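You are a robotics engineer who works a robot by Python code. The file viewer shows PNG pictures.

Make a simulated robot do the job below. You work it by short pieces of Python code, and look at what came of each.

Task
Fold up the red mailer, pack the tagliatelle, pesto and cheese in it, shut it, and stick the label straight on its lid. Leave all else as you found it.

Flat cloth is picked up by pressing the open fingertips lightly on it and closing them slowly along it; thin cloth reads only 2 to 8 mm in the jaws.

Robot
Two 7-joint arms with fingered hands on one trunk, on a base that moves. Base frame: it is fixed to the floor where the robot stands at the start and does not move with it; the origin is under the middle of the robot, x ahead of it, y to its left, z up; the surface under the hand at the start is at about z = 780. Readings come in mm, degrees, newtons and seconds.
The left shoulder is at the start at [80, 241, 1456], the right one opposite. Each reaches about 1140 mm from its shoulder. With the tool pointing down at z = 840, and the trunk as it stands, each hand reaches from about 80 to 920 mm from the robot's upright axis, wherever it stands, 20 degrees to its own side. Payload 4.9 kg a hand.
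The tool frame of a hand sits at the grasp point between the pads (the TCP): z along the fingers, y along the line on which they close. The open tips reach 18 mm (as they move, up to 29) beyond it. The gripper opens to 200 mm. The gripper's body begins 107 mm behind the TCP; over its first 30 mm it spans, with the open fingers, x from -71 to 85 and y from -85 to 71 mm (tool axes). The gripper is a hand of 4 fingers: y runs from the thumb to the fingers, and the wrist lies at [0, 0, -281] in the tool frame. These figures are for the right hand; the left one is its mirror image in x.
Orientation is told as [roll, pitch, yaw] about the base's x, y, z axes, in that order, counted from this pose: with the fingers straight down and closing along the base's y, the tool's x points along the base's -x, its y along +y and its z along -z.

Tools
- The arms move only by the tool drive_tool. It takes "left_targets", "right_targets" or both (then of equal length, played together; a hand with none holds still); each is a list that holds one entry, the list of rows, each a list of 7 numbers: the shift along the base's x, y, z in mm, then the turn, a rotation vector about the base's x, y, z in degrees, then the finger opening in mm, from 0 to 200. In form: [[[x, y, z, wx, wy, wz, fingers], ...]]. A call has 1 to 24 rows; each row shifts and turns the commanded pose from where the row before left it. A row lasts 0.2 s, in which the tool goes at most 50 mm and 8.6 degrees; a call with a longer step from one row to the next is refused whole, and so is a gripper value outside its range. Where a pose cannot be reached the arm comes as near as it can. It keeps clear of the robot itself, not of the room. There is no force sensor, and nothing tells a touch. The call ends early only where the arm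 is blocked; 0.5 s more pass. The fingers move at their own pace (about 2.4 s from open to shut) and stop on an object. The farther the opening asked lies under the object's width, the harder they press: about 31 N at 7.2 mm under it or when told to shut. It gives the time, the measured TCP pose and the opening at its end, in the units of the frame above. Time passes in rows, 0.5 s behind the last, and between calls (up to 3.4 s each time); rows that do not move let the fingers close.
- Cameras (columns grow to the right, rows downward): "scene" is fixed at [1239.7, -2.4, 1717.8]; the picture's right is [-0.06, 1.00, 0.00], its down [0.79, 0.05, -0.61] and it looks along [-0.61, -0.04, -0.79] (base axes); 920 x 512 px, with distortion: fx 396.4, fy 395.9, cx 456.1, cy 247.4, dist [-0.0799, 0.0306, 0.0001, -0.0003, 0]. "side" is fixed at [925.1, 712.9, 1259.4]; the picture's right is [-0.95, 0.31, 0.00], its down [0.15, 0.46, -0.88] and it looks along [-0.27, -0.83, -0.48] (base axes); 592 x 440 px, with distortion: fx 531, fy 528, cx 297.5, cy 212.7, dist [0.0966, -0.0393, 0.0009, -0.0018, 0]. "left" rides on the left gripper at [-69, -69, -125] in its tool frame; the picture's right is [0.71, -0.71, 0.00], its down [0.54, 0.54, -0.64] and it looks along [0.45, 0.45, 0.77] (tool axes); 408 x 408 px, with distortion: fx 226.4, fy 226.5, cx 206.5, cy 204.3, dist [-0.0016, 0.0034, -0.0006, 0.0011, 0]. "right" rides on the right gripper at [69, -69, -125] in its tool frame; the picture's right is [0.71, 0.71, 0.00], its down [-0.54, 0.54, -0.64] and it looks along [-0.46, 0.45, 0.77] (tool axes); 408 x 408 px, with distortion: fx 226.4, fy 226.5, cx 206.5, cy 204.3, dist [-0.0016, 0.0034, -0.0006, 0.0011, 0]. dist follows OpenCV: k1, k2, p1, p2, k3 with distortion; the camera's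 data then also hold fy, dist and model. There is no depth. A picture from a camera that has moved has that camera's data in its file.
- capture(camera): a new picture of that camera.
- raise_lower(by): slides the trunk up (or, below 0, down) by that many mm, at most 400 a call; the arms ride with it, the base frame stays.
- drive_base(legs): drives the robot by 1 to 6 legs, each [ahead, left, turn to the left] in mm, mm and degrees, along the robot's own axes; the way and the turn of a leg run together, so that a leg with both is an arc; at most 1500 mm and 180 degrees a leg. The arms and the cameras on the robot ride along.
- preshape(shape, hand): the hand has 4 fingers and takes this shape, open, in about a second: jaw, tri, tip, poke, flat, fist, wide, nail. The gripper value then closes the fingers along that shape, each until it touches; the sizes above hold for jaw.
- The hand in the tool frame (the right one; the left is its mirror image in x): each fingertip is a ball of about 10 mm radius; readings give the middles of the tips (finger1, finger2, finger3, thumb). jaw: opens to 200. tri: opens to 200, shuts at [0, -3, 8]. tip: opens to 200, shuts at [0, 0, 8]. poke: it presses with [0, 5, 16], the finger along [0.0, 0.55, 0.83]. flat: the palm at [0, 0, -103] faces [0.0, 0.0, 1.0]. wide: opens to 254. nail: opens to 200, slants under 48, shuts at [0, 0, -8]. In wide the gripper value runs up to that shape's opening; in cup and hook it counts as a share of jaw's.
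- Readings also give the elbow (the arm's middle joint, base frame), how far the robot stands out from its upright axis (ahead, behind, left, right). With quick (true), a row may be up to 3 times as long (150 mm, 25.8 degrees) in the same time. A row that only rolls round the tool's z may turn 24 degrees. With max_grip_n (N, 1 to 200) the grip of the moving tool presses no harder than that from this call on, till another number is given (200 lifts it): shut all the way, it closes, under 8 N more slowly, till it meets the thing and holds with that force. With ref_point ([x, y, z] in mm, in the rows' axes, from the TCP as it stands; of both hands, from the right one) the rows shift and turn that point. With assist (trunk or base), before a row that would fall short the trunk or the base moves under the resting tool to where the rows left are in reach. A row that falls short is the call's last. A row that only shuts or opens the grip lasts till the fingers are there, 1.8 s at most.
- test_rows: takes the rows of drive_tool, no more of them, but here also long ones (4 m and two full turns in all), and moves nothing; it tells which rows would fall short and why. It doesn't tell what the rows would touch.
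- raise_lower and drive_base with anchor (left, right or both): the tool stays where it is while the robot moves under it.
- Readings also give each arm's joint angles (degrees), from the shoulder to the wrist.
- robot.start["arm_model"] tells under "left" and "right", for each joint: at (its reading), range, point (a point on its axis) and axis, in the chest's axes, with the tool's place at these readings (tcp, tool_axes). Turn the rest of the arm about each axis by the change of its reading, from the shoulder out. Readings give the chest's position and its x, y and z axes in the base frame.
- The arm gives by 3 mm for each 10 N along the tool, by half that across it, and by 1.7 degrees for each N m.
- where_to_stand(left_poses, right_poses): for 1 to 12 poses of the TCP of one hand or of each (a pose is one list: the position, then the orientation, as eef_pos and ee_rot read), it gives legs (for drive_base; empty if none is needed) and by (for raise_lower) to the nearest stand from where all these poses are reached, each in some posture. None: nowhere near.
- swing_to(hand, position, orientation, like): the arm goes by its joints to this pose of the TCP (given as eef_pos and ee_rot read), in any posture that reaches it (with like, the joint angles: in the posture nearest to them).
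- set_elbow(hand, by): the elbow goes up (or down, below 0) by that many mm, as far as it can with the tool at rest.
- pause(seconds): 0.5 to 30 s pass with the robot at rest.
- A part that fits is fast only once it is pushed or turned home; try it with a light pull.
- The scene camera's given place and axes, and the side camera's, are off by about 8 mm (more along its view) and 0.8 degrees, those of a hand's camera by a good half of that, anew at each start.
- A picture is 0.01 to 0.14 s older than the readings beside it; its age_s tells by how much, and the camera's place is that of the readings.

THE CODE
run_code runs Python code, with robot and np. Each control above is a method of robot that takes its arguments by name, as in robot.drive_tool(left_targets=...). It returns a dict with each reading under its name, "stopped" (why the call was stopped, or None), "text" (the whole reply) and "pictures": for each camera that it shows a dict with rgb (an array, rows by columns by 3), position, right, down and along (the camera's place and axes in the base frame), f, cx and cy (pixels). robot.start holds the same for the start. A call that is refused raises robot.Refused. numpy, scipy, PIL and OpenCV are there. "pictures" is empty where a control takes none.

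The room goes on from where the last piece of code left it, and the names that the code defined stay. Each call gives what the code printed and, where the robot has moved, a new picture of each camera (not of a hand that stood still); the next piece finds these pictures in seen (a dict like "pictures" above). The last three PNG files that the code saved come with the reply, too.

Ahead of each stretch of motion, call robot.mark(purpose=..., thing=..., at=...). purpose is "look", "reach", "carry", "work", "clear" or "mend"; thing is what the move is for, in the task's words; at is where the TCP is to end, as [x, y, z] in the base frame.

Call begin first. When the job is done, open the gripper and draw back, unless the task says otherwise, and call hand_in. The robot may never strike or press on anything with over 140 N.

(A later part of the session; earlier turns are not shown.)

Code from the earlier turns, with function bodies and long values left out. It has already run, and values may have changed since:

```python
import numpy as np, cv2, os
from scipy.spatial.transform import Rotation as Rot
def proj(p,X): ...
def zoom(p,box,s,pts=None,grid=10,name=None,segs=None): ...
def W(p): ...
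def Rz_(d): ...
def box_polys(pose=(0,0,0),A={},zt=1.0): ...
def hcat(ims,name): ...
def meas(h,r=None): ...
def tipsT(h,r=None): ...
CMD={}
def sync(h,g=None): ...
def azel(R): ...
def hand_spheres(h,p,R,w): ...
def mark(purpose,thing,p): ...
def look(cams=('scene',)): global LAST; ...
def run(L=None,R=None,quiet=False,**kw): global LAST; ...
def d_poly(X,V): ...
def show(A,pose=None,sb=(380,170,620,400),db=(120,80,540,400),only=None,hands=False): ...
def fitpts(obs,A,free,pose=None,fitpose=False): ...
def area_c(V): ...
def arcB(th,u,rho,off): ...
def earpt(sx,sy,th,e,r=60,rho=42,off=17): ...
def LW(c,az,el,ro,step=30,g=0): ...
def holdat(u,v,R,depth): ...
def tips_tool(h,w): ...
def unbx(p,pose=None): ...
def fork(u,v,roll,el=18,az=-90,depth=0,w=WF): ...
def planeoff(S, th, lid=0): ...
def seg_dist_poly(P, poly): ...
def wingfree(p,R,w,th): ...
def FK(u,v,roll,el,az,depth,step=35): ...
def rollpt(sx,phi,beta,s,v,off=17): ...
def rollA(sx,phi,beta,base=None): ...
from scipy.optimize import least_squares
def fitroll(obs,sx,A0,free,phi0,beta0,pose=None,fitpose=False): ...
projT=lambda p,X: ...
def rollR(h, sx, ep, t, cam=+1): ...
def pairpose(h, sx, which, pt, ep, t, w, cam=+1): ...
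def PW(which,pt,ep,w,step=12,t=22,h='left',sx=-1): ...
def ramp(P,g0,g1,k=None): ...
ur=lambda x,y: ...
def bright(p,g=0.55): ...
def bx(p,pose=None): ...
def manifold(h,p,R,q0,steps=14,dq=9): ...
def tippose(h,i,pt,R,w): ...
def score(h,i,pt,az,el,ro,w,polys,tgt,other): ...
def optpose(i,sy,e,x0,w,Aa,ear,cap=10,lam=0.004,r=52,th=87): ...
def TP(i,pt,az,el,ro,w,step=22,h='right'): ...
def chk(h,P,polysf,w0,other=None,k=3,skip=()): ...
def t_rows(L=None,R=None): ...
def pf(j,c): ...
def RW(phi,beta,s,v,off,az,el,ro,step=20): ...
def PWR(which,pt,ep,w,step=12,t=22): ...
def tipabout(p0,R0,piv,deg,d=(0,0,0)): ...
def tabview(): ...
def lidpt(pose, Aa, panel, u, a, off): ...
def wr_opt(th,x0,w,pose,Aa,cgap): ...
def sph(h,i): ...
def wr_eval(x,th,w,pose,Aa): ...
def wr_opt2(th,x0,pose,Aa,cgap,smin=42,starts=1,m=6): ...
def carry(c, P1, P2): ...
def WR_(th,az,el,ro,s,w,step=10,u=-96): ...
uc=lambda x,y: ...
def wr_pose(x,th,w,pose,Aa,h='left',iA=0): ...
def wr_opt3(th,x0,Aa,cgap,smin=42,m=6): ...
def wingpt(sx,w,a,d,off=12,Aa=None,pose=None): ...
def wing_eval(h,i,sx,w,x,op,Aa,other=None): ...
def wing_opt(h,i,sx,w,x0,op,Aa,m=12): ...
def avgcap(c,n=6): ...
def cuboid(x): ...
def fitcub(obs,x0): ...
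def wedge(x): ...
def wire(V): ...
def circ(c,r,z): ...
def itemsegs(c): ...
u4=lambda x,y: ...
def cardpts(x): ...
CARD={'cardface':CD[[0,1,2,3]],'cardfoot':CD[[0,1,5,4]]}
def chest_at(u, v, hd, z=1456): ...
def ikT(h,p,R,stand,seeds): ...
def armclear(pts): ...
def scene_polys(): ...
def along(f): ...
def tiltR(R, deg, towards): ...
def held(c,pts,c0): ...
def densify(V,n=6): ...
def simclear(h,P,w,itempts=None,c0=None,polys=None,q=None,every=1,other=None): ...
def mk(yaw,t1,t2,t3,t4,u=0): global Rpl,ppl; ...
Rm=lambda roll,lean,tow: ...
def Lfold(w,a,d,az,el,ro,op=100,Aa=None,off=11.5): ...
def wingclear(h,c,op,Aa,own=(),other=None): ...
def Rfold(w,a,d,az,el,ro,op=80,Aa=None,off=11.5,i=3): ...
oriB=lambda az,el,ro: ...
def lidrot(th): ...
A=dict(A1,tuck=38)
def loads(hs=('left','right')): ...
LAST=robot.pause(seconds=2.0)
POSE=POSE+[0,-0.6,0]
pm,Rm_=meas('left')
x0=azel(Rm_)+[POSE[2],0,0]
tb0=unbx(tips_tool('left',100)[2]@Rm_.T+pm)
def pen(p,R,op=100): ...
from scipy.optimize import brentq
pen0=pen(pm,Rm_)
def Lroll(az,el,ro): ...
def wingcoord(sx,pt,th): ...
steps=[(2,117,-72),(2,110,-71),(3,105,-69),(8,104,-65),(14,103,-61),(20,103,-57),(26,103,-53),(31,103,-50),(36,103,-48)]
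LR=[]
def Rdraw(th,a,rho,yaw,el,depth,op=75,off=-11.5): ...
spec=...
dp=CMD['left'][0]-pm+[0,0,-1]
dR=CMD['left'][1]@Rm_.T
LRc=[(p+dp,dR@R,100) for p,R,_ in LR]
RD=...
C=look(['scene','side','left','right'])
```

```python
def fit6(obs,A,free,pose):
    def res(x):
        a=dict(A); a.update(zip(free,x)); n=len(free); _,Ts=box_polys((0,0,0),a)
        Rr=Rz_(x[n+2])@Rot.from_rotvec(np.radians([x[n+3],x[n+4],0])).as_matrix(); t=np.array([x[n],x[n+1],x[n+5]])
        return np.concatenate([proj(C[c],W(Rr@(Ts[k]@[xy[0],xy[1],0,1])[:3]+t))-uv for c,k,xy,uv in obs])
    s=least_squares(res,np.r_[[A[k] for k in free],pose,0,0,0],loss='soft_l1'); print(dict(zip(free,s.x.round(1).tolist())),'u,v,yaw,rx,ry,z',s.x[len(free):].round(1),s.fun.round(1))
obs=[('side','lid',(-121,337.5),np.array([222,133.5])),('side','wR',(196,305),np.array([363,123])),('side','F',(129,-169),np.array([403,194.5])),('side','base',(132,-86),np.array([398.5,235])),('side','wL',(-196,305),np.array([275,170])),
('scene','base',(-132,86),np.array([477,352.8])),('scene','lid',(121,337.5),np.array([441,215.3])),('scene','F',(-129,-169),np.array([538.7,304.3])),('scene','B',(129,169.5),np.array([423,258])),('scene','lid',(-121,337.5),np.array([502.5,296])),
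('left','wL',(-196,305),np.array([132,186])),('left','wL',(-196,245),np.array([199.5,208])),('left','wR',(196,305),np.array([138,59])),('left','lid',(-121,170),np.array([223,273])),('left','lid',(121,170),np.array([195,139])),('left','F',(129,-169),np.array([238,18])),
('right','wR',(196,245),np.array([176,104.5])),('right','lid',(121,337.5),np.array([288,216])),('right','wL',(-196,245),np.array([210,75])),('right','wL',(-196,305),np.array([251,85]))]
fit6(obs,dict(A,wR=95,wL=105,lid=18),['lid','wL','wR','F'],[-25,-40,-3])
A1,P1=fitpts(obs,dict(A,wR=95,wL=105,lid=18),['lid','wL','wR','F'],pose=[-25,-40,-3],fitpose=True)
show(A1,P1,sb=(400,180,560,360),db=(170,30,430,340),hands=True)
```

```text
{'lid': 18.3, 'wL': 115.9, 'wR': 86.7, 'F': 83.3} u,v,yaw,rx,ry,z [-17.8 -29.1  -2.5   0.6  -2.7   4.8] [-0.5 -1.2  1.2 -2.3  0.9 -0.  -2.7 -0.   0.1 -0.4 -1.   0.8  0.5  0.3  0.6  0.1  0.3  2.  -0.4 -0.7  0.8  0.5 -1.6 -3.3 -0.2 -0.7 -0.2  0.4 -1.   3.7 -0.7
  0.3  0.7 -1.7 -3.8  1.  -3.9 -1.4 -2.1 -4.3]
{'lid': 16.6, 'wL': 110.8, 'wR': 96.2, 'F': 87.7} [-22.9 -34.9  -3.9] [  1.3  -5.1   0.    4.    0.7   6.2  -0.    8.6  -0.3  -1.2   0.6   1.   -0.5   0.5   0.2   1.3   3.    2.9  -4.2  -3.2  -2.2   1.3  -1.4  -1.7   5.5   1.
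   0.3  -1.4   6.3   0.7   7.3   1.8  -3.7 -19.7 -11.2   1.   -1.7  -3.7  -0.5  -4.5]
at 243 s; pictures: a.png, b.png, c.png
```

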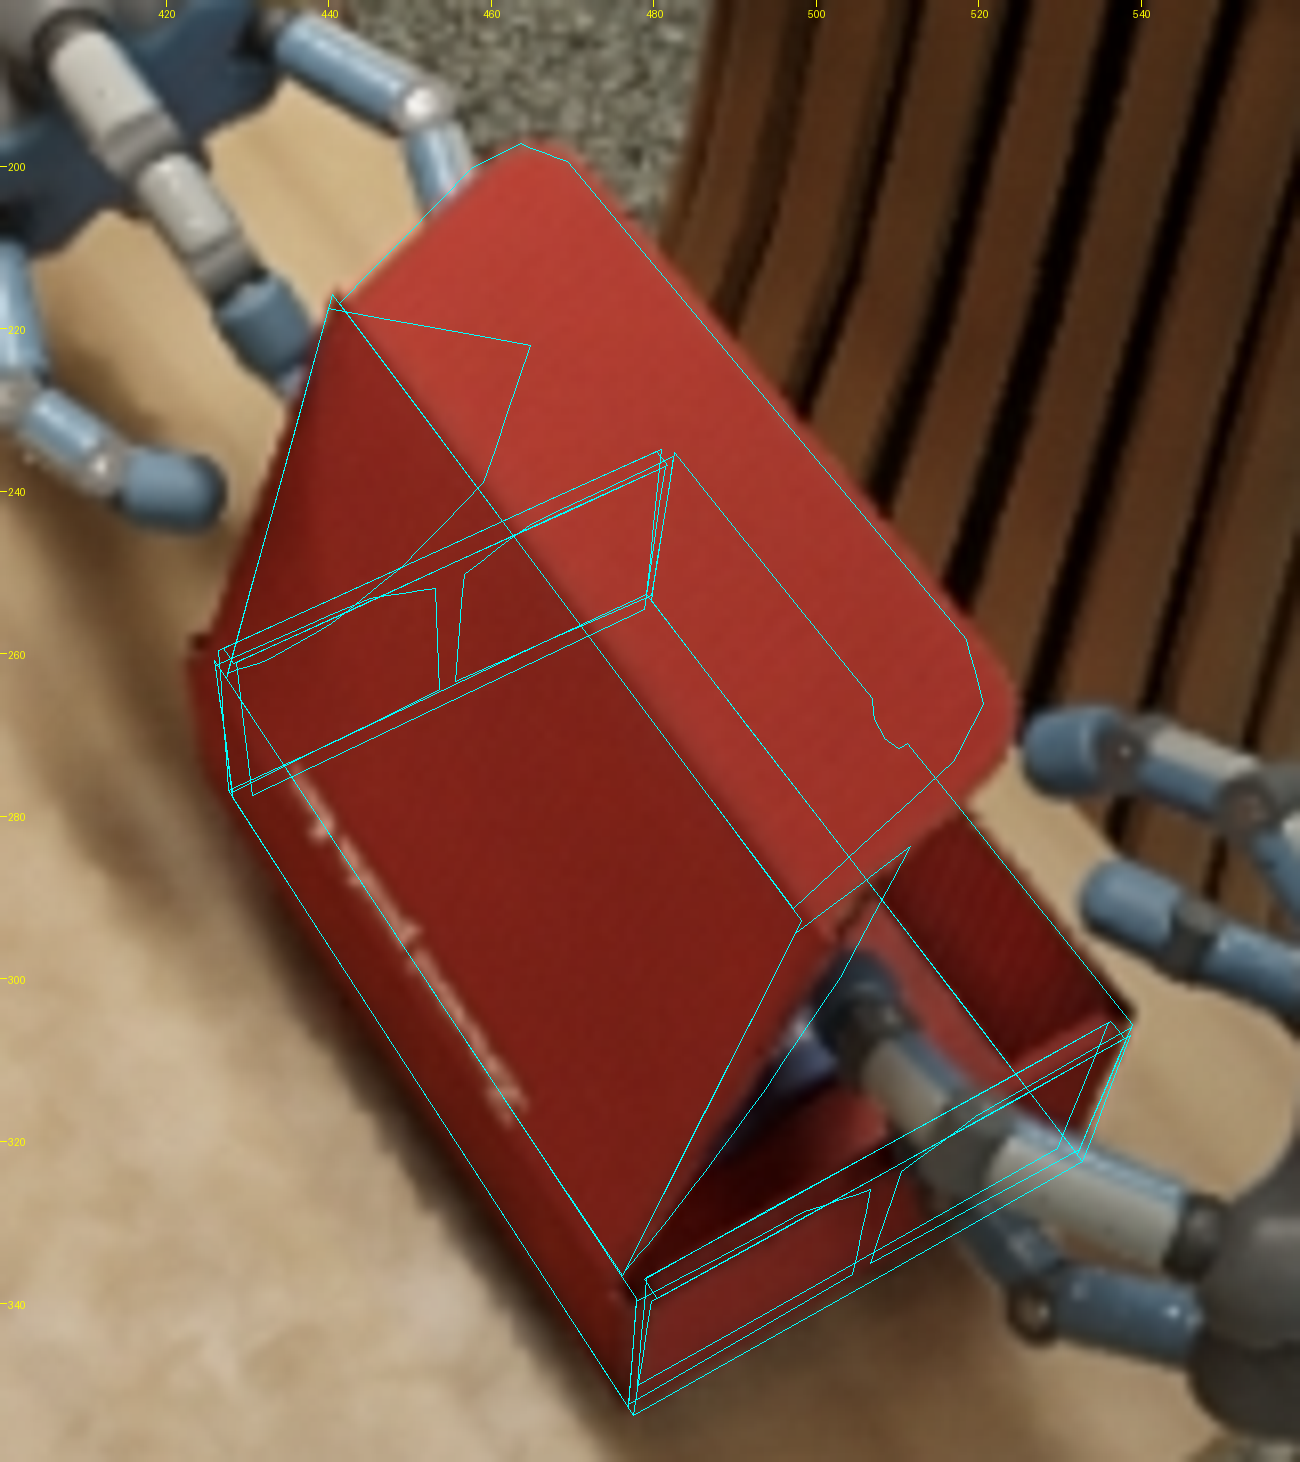

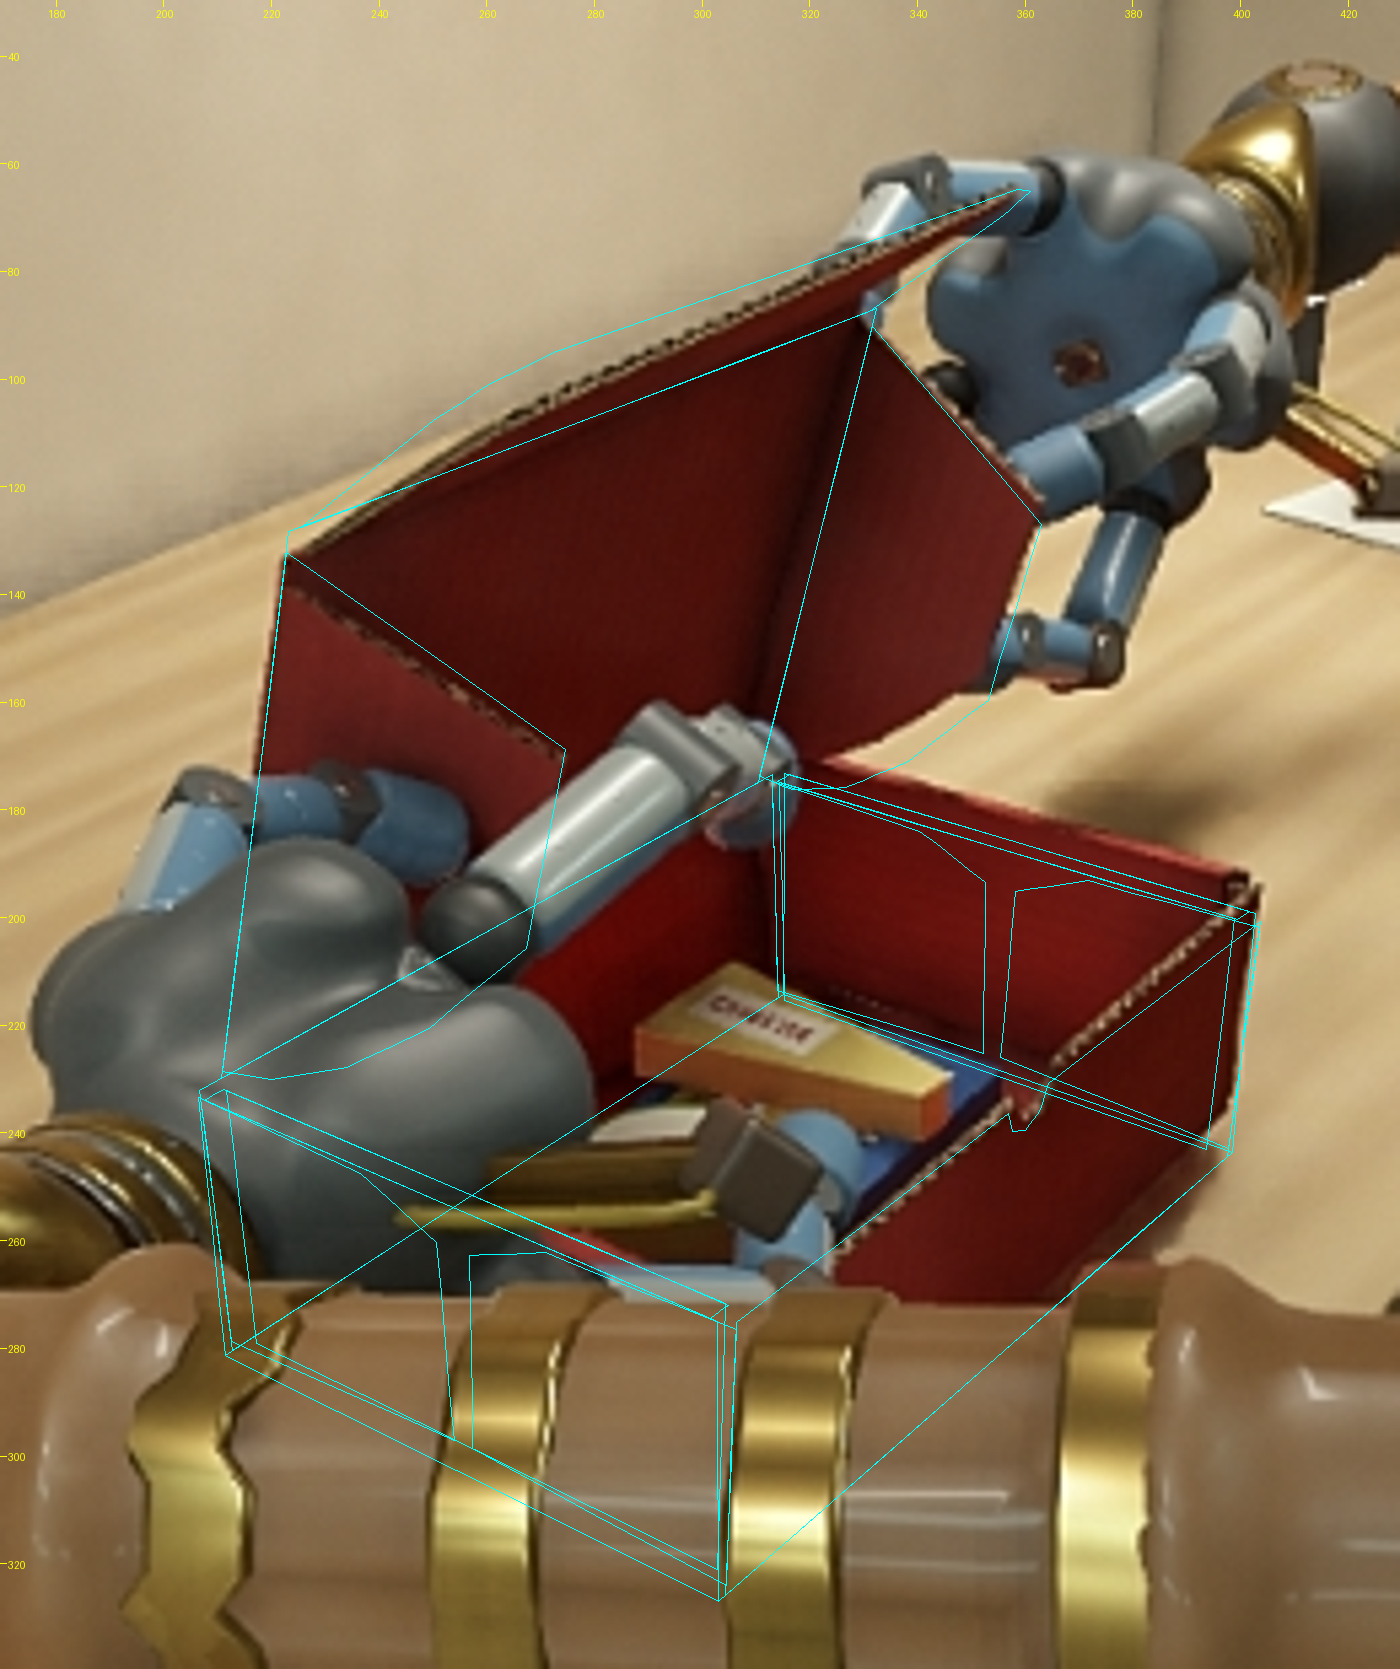

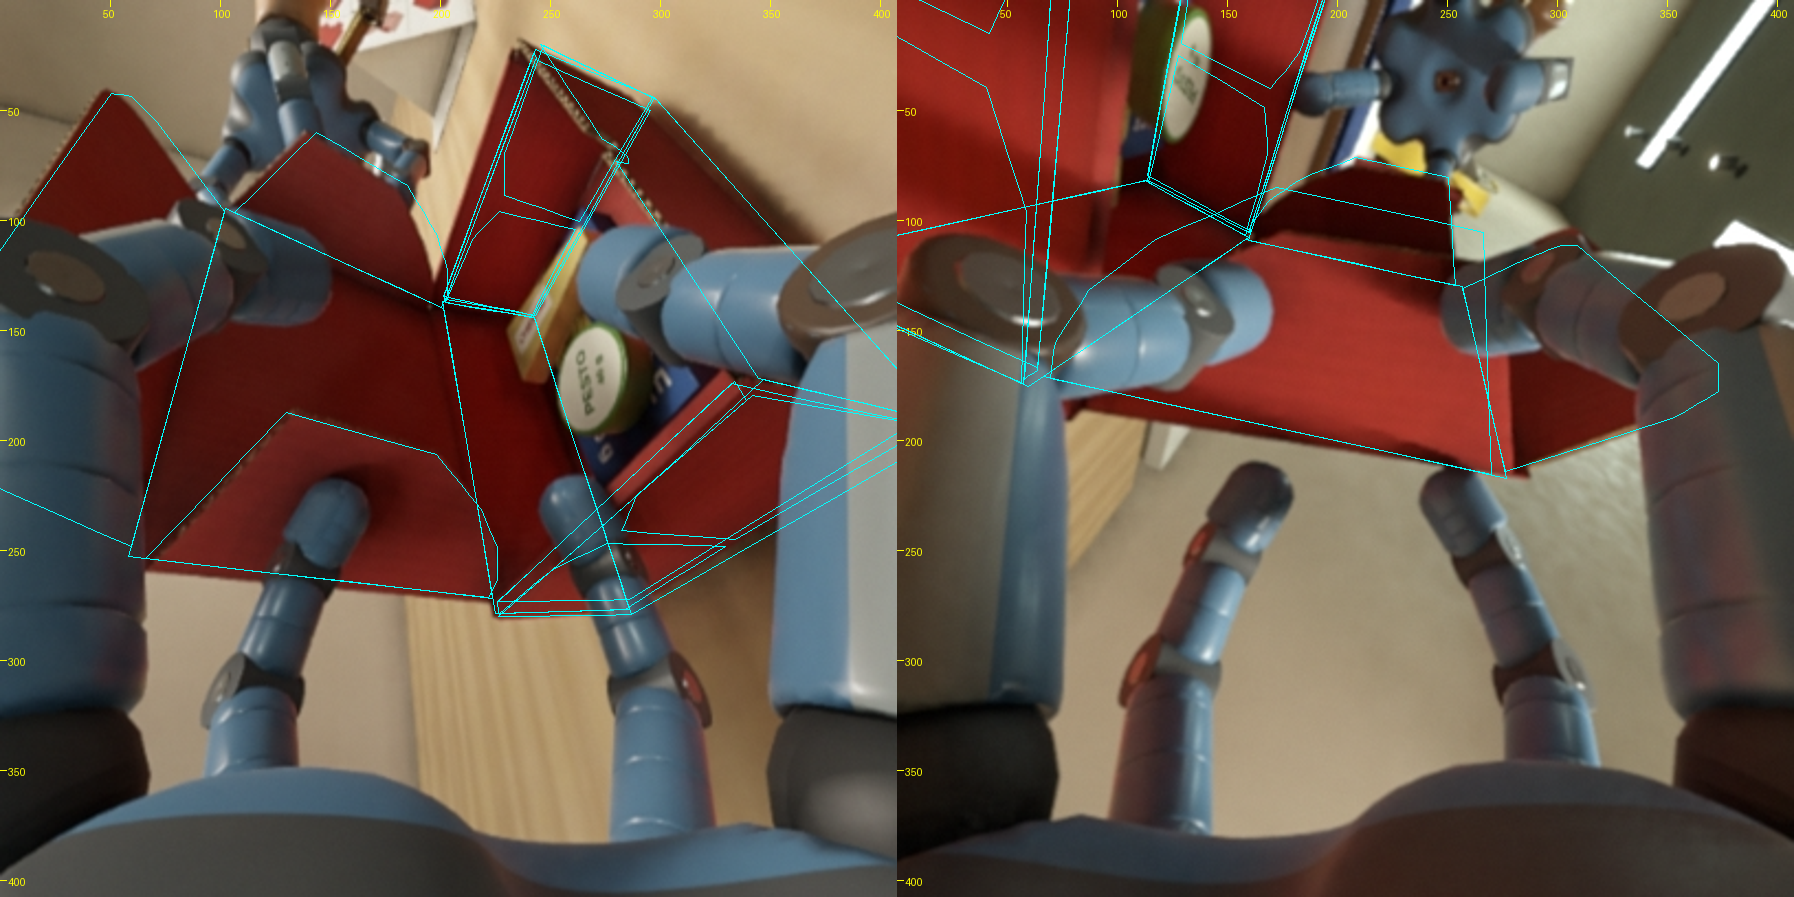

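```python
r=robot.capture(camera='side'); print([k for k in r if k not in('text','pictures')][:12])
if 'left_eef_pos' in r and 'left_joint angles' in r: LAST=r
loads(); print(LAST['time_s'])
C=look(['scene','side','left','right'])
def to6(pt,x): 
    Rr=Rz_(x[2])@Rot.from_rotvec(np.radians([x[3],x[4],0])).as_matrix(); return (np.array(pt)-[x[0],x[1],x[5]])@Rr
x6=[-17.8,-29.1,-2.5,0.6,-2.7,4.8]
for h in('left','right'):
    tb=to6(tipsT(h),x6); print(h,tb.round(1).tolist())
    Tl=box_polys((0,0,0),dict(A,lid=18.3))[1]['lid']; print('  lid frame u,a,d',[(np.linalg.solve(Tl,np.r_[t,1])[:3]-[0,169.5,0]).round(1).tolist() for t in tb])
zoom(C['side'],(170,30,450,340),5,grid=20,name='b.png')
hcat([zoom(C[c],(0,0,408,408),2.2,grid=50) for c in('left','right')],'c.png')
```

```text
['stopped', 'taken']
left err [-10.4  -0.4   2.1] rot [0.8 2.  0.9] box tips [[-101.9, -66.7, 199.1], [-127.9, 9.9, 175.3], [-135.4, -20.2, 97.8], [-111.2, -94.3, 120.0]] defl [[0.2, -0.4, 0.7], [-0.1, -1.0, -0.0], [-3.5, -2.3, -0.2], [-0.3, -0.1, -0.2]]
right err [2.1 1.5 3.2] rot [ 0.5  1.  -0.5] box tips [[122.7, 12.3, 202.5], [111.7, 74.6, 231.0], [118.2, 101.2, 169.2], [129.5, 40.4, 141.7]] defl [[-0.5, 0.1, 0.7], [-2.2, 1.6, 0.1], [-0.6, -0.5, 0.1], [0.0, -0.6, 0.0]]
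243.1
left [[-92.6, -66.3, 199.5], [-113.0, 11.9, 175.9], [-126.7, -18.2, 99.3], [-107.9, -93.8, 121.4]]
  lid frame u,a,d [[-92.6, 154.0, 116.7], [-113.0, 109.4, 48.2], [-126.7, 44.3, 98.6], [-107.9, 86.7, 165.0]]
right [[137.8, -7.0, 191.5], [133.6, 56.4, 219.6], [139.4, 81.7, 157.2], [144.2, 19.9, 130.1]]
  lid frame u,a,d [[137.8, 129.7, 62.0], [133.6, 138.8, -6.7], [139.4, 71.8, -13.5], [144.2, 63.2, 53.5]]
at 243 s; pictures: b.png, c.png
```

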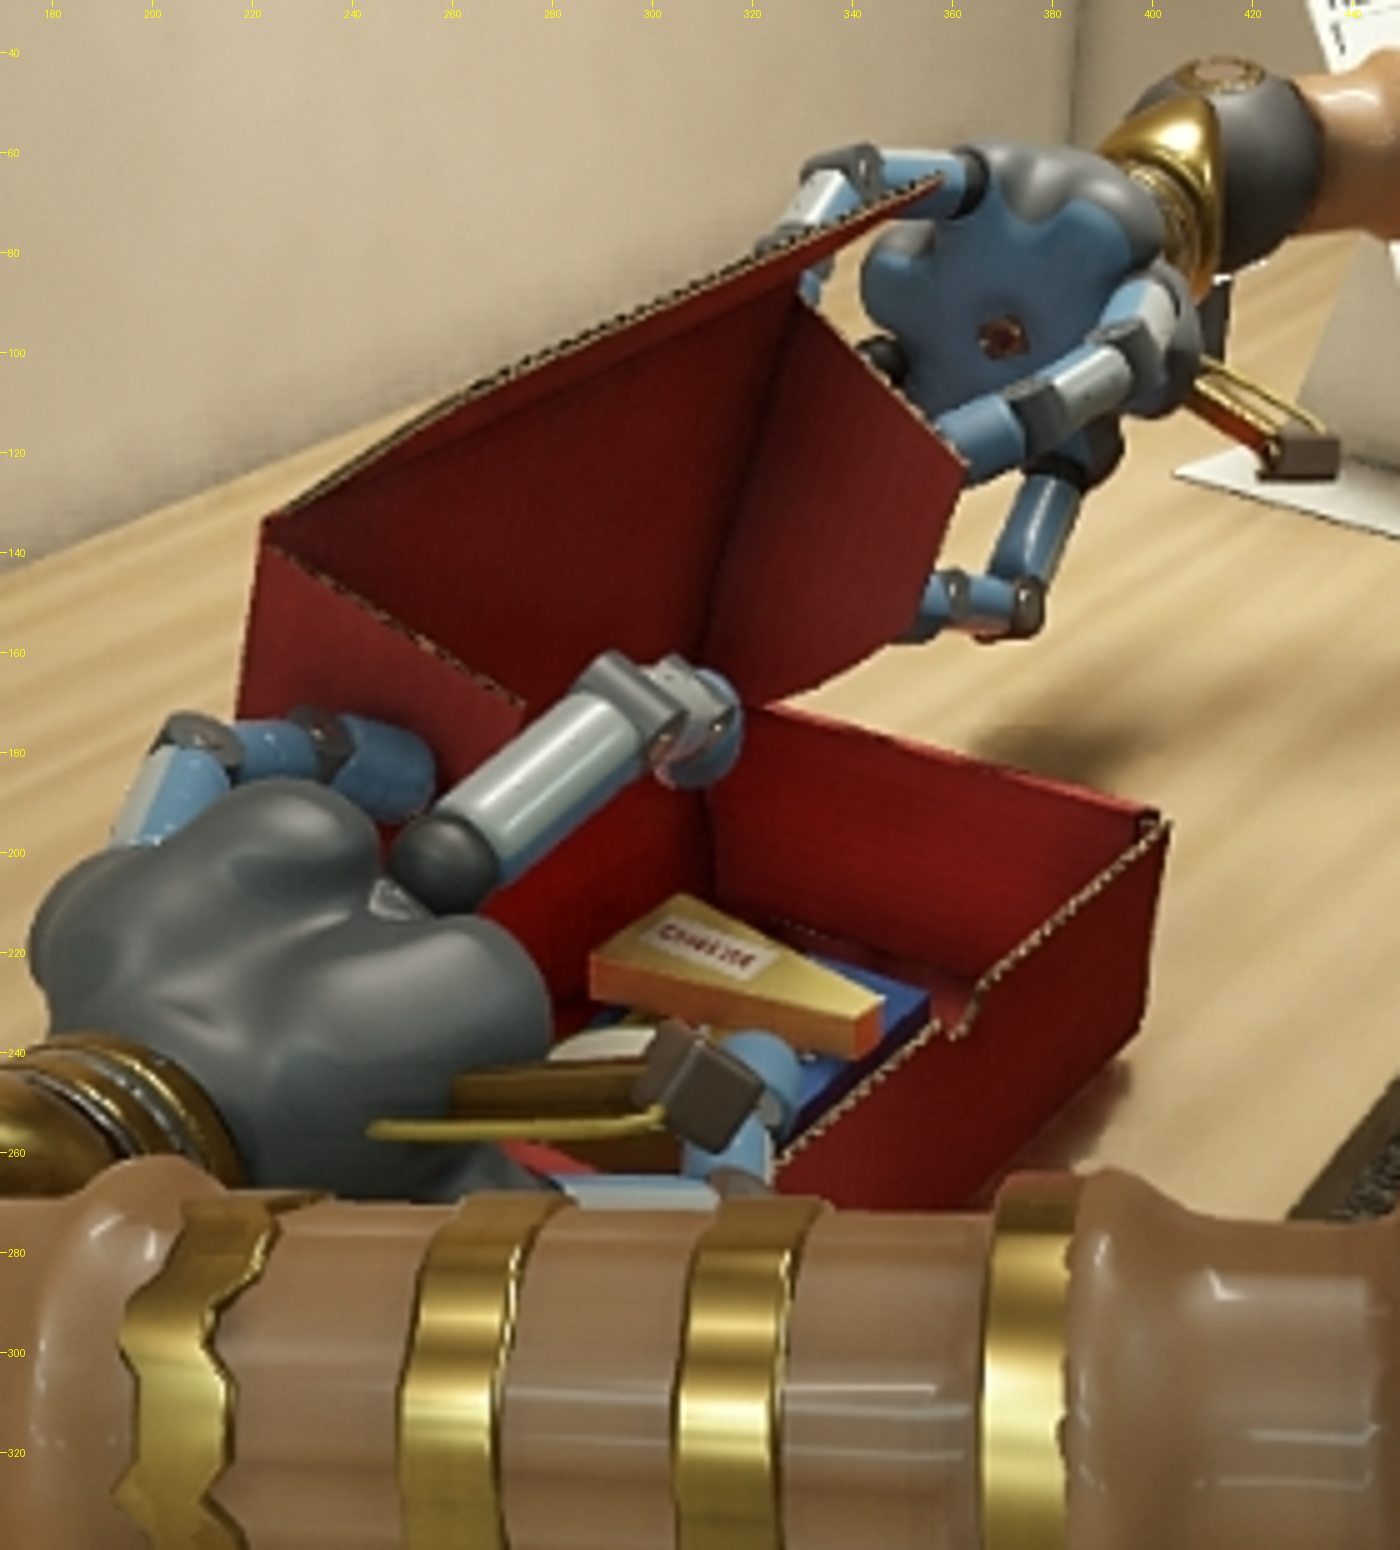

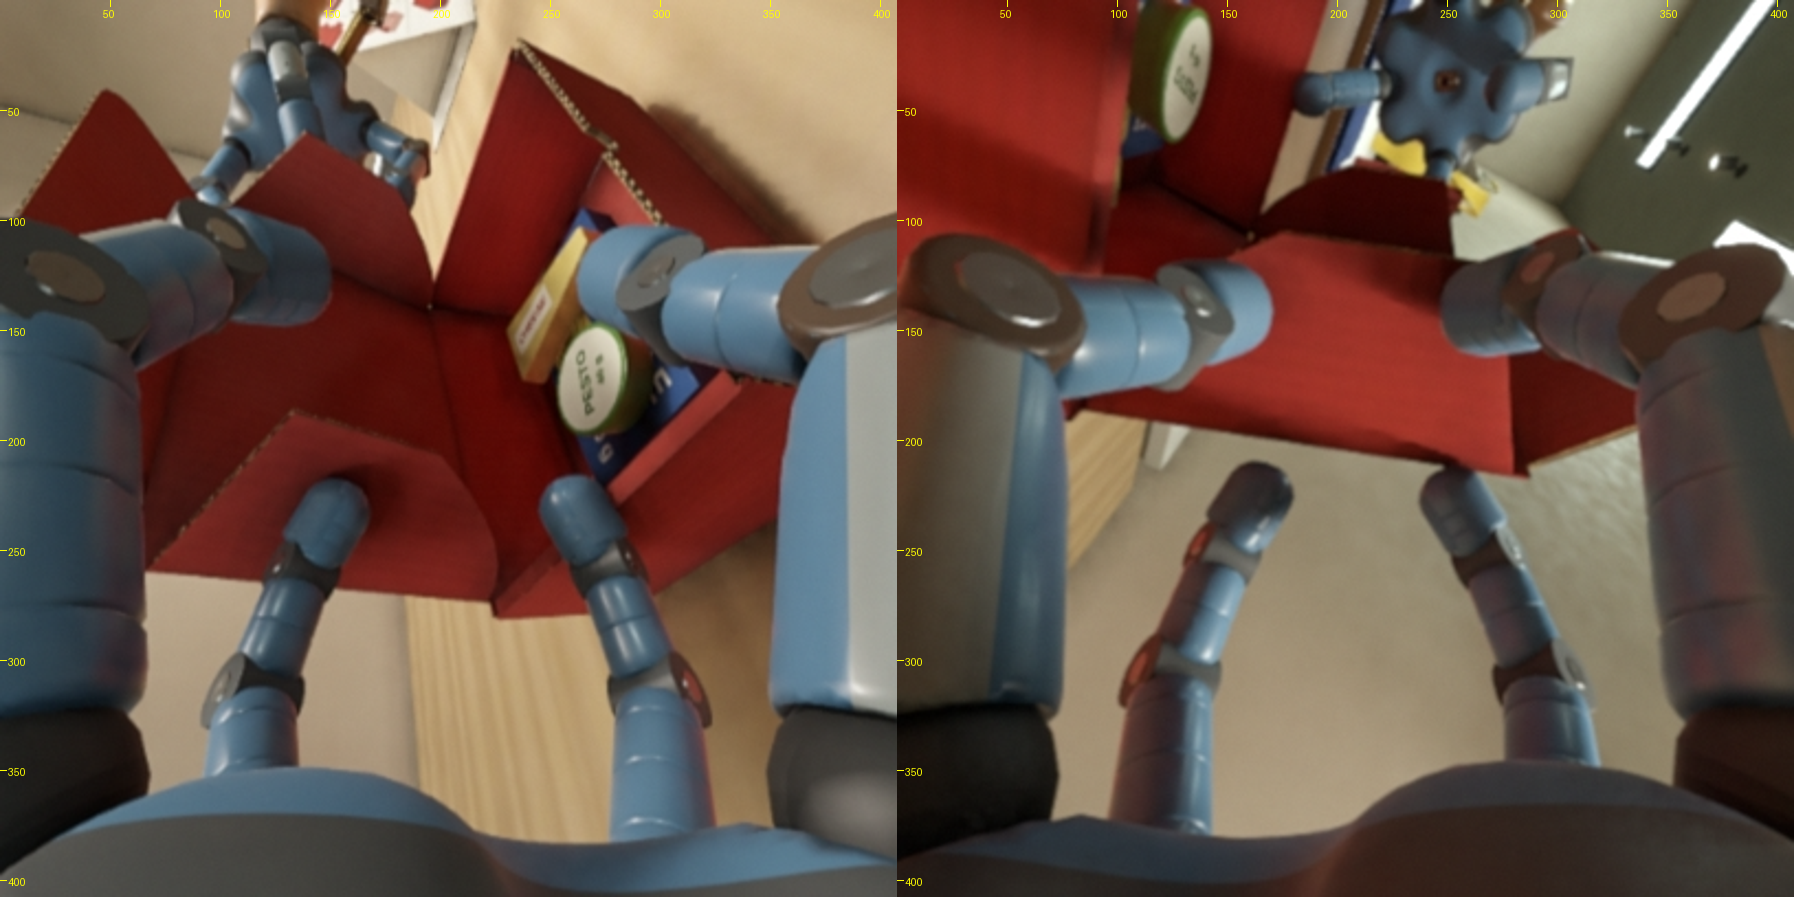

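```python
POSE=np.array([-17.9,-29.4,-2.5]); A=dict(A,lid=18.3,wL=110,wR=100,F=83.3)
pR,RR,_=CMD['right']; ub=tips_tool('right',75)[1]@RR.T+pR
Tl=box_polys(POSE,A)[1]['lid']; aax=Tl[:3,1]; print(aax.round(2))
def yawR(deg,back):
    Q=Rot.from_rotvec(np.radians(deg)*aax).as_matrix(); R=Q@RR
    return (tippose('right',1,ub+back*(Rz_(POSE[2])@[1,0,0])+[0,0,-back*1.1],R,75),R,75)
def lidframe(pts,th=None,pose=None):
    Tl=box_polys(POSE if pose is None else pose,dict(A,lid=A['lid'] if th is None else th))[1]['lid']; return np.array([np.linalg.solve(Tl,np.r_[t,1])[:3]-[0,169.5,0] for t in pts]).round(1)
eR=meas('right')[0]-pR
for dg in(-14,14):
    c=yawR(dg,9); print(dg,lidframe(tips_tool('right',75)@c[1].T+c[0]+eR).tolist())
```

```text
[-0.01 -0.28  0.96]
-14 [[122.3, 131.7, 63.4], [131.6, 140.4, -2.6], [142.9, 74.6, -9.7], [133.7, 65.9, 56.3]]
14 [[154.4, 131.7, 60.0], [131.6, 140.4, -2.6], [138.3, 74.6, -14.2], [161.0, 65.9, 48.4]]
at 243 s; pictures: none, as the robot has not moved
```

```python
bk=Rz_(POSE[2])@[0,1,0]
P=[]
for s in(0.5,1):
    c=yawR(-14.5*s,9*s); P.append((c[0]+3.5*s*bk,c[1],75))
mark('mend','red mailer',P[-1][0])
run(R=P,quiet=True); loads(); print(LAST['stopped'])
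C=look(['scene','side','left','right'])
print(lidframe(tipsT('right')).tolist(),lidframe(tipsT('left')).tolist())
show(A,POSE,sb=(400,180,560,360),db=(170,30,430,340),hands=True)
```

```text
left err [-8.  -1.1  3.1] rot [0.6 1.6 0.8] box tips [[-99.8, -68.6, 200.3], [-118.8, 10.6, 177.2], [-129.2, -17.6, 98.2], [-110.9, -95.6, 121.2]] defl [[0.2, -0.4, 0.7], [-0.7, 0.2, -0.2], [-1.9, -0.6, -0.6], [-0.3, -0.1, -0.2]]
right err [ 2.3 -1.1  2.3] rot [ 0.4  0.8 -0.4] box tips [[121.5, -8.4, 193.2], [132.5, 55.6, 219.7], [143.4, 78.6, 157.5], [132.7, 17.4, 130.5]] defl [[0.9, 0.7, 0.4], [-2.5, 1.4, 0.8], [-0.6, -0.5, 0.1], [-0.0, -0.6, 0.0]]
None
[[121.5, 131.7, 62.9], [132.5, 139.2, -6.0], [143.4, 73.0, -10.6], [132.7, 64.3, 55.7]] [[-99.8, 155.4, 118.7], [-118.8, 111.0, 49.1], [-129.2, 43.0, 98.4], [-110.9, 87.1, 166.8]]
at 244 s; pictures: scene, right, side, a.png, b.png, c.png
```

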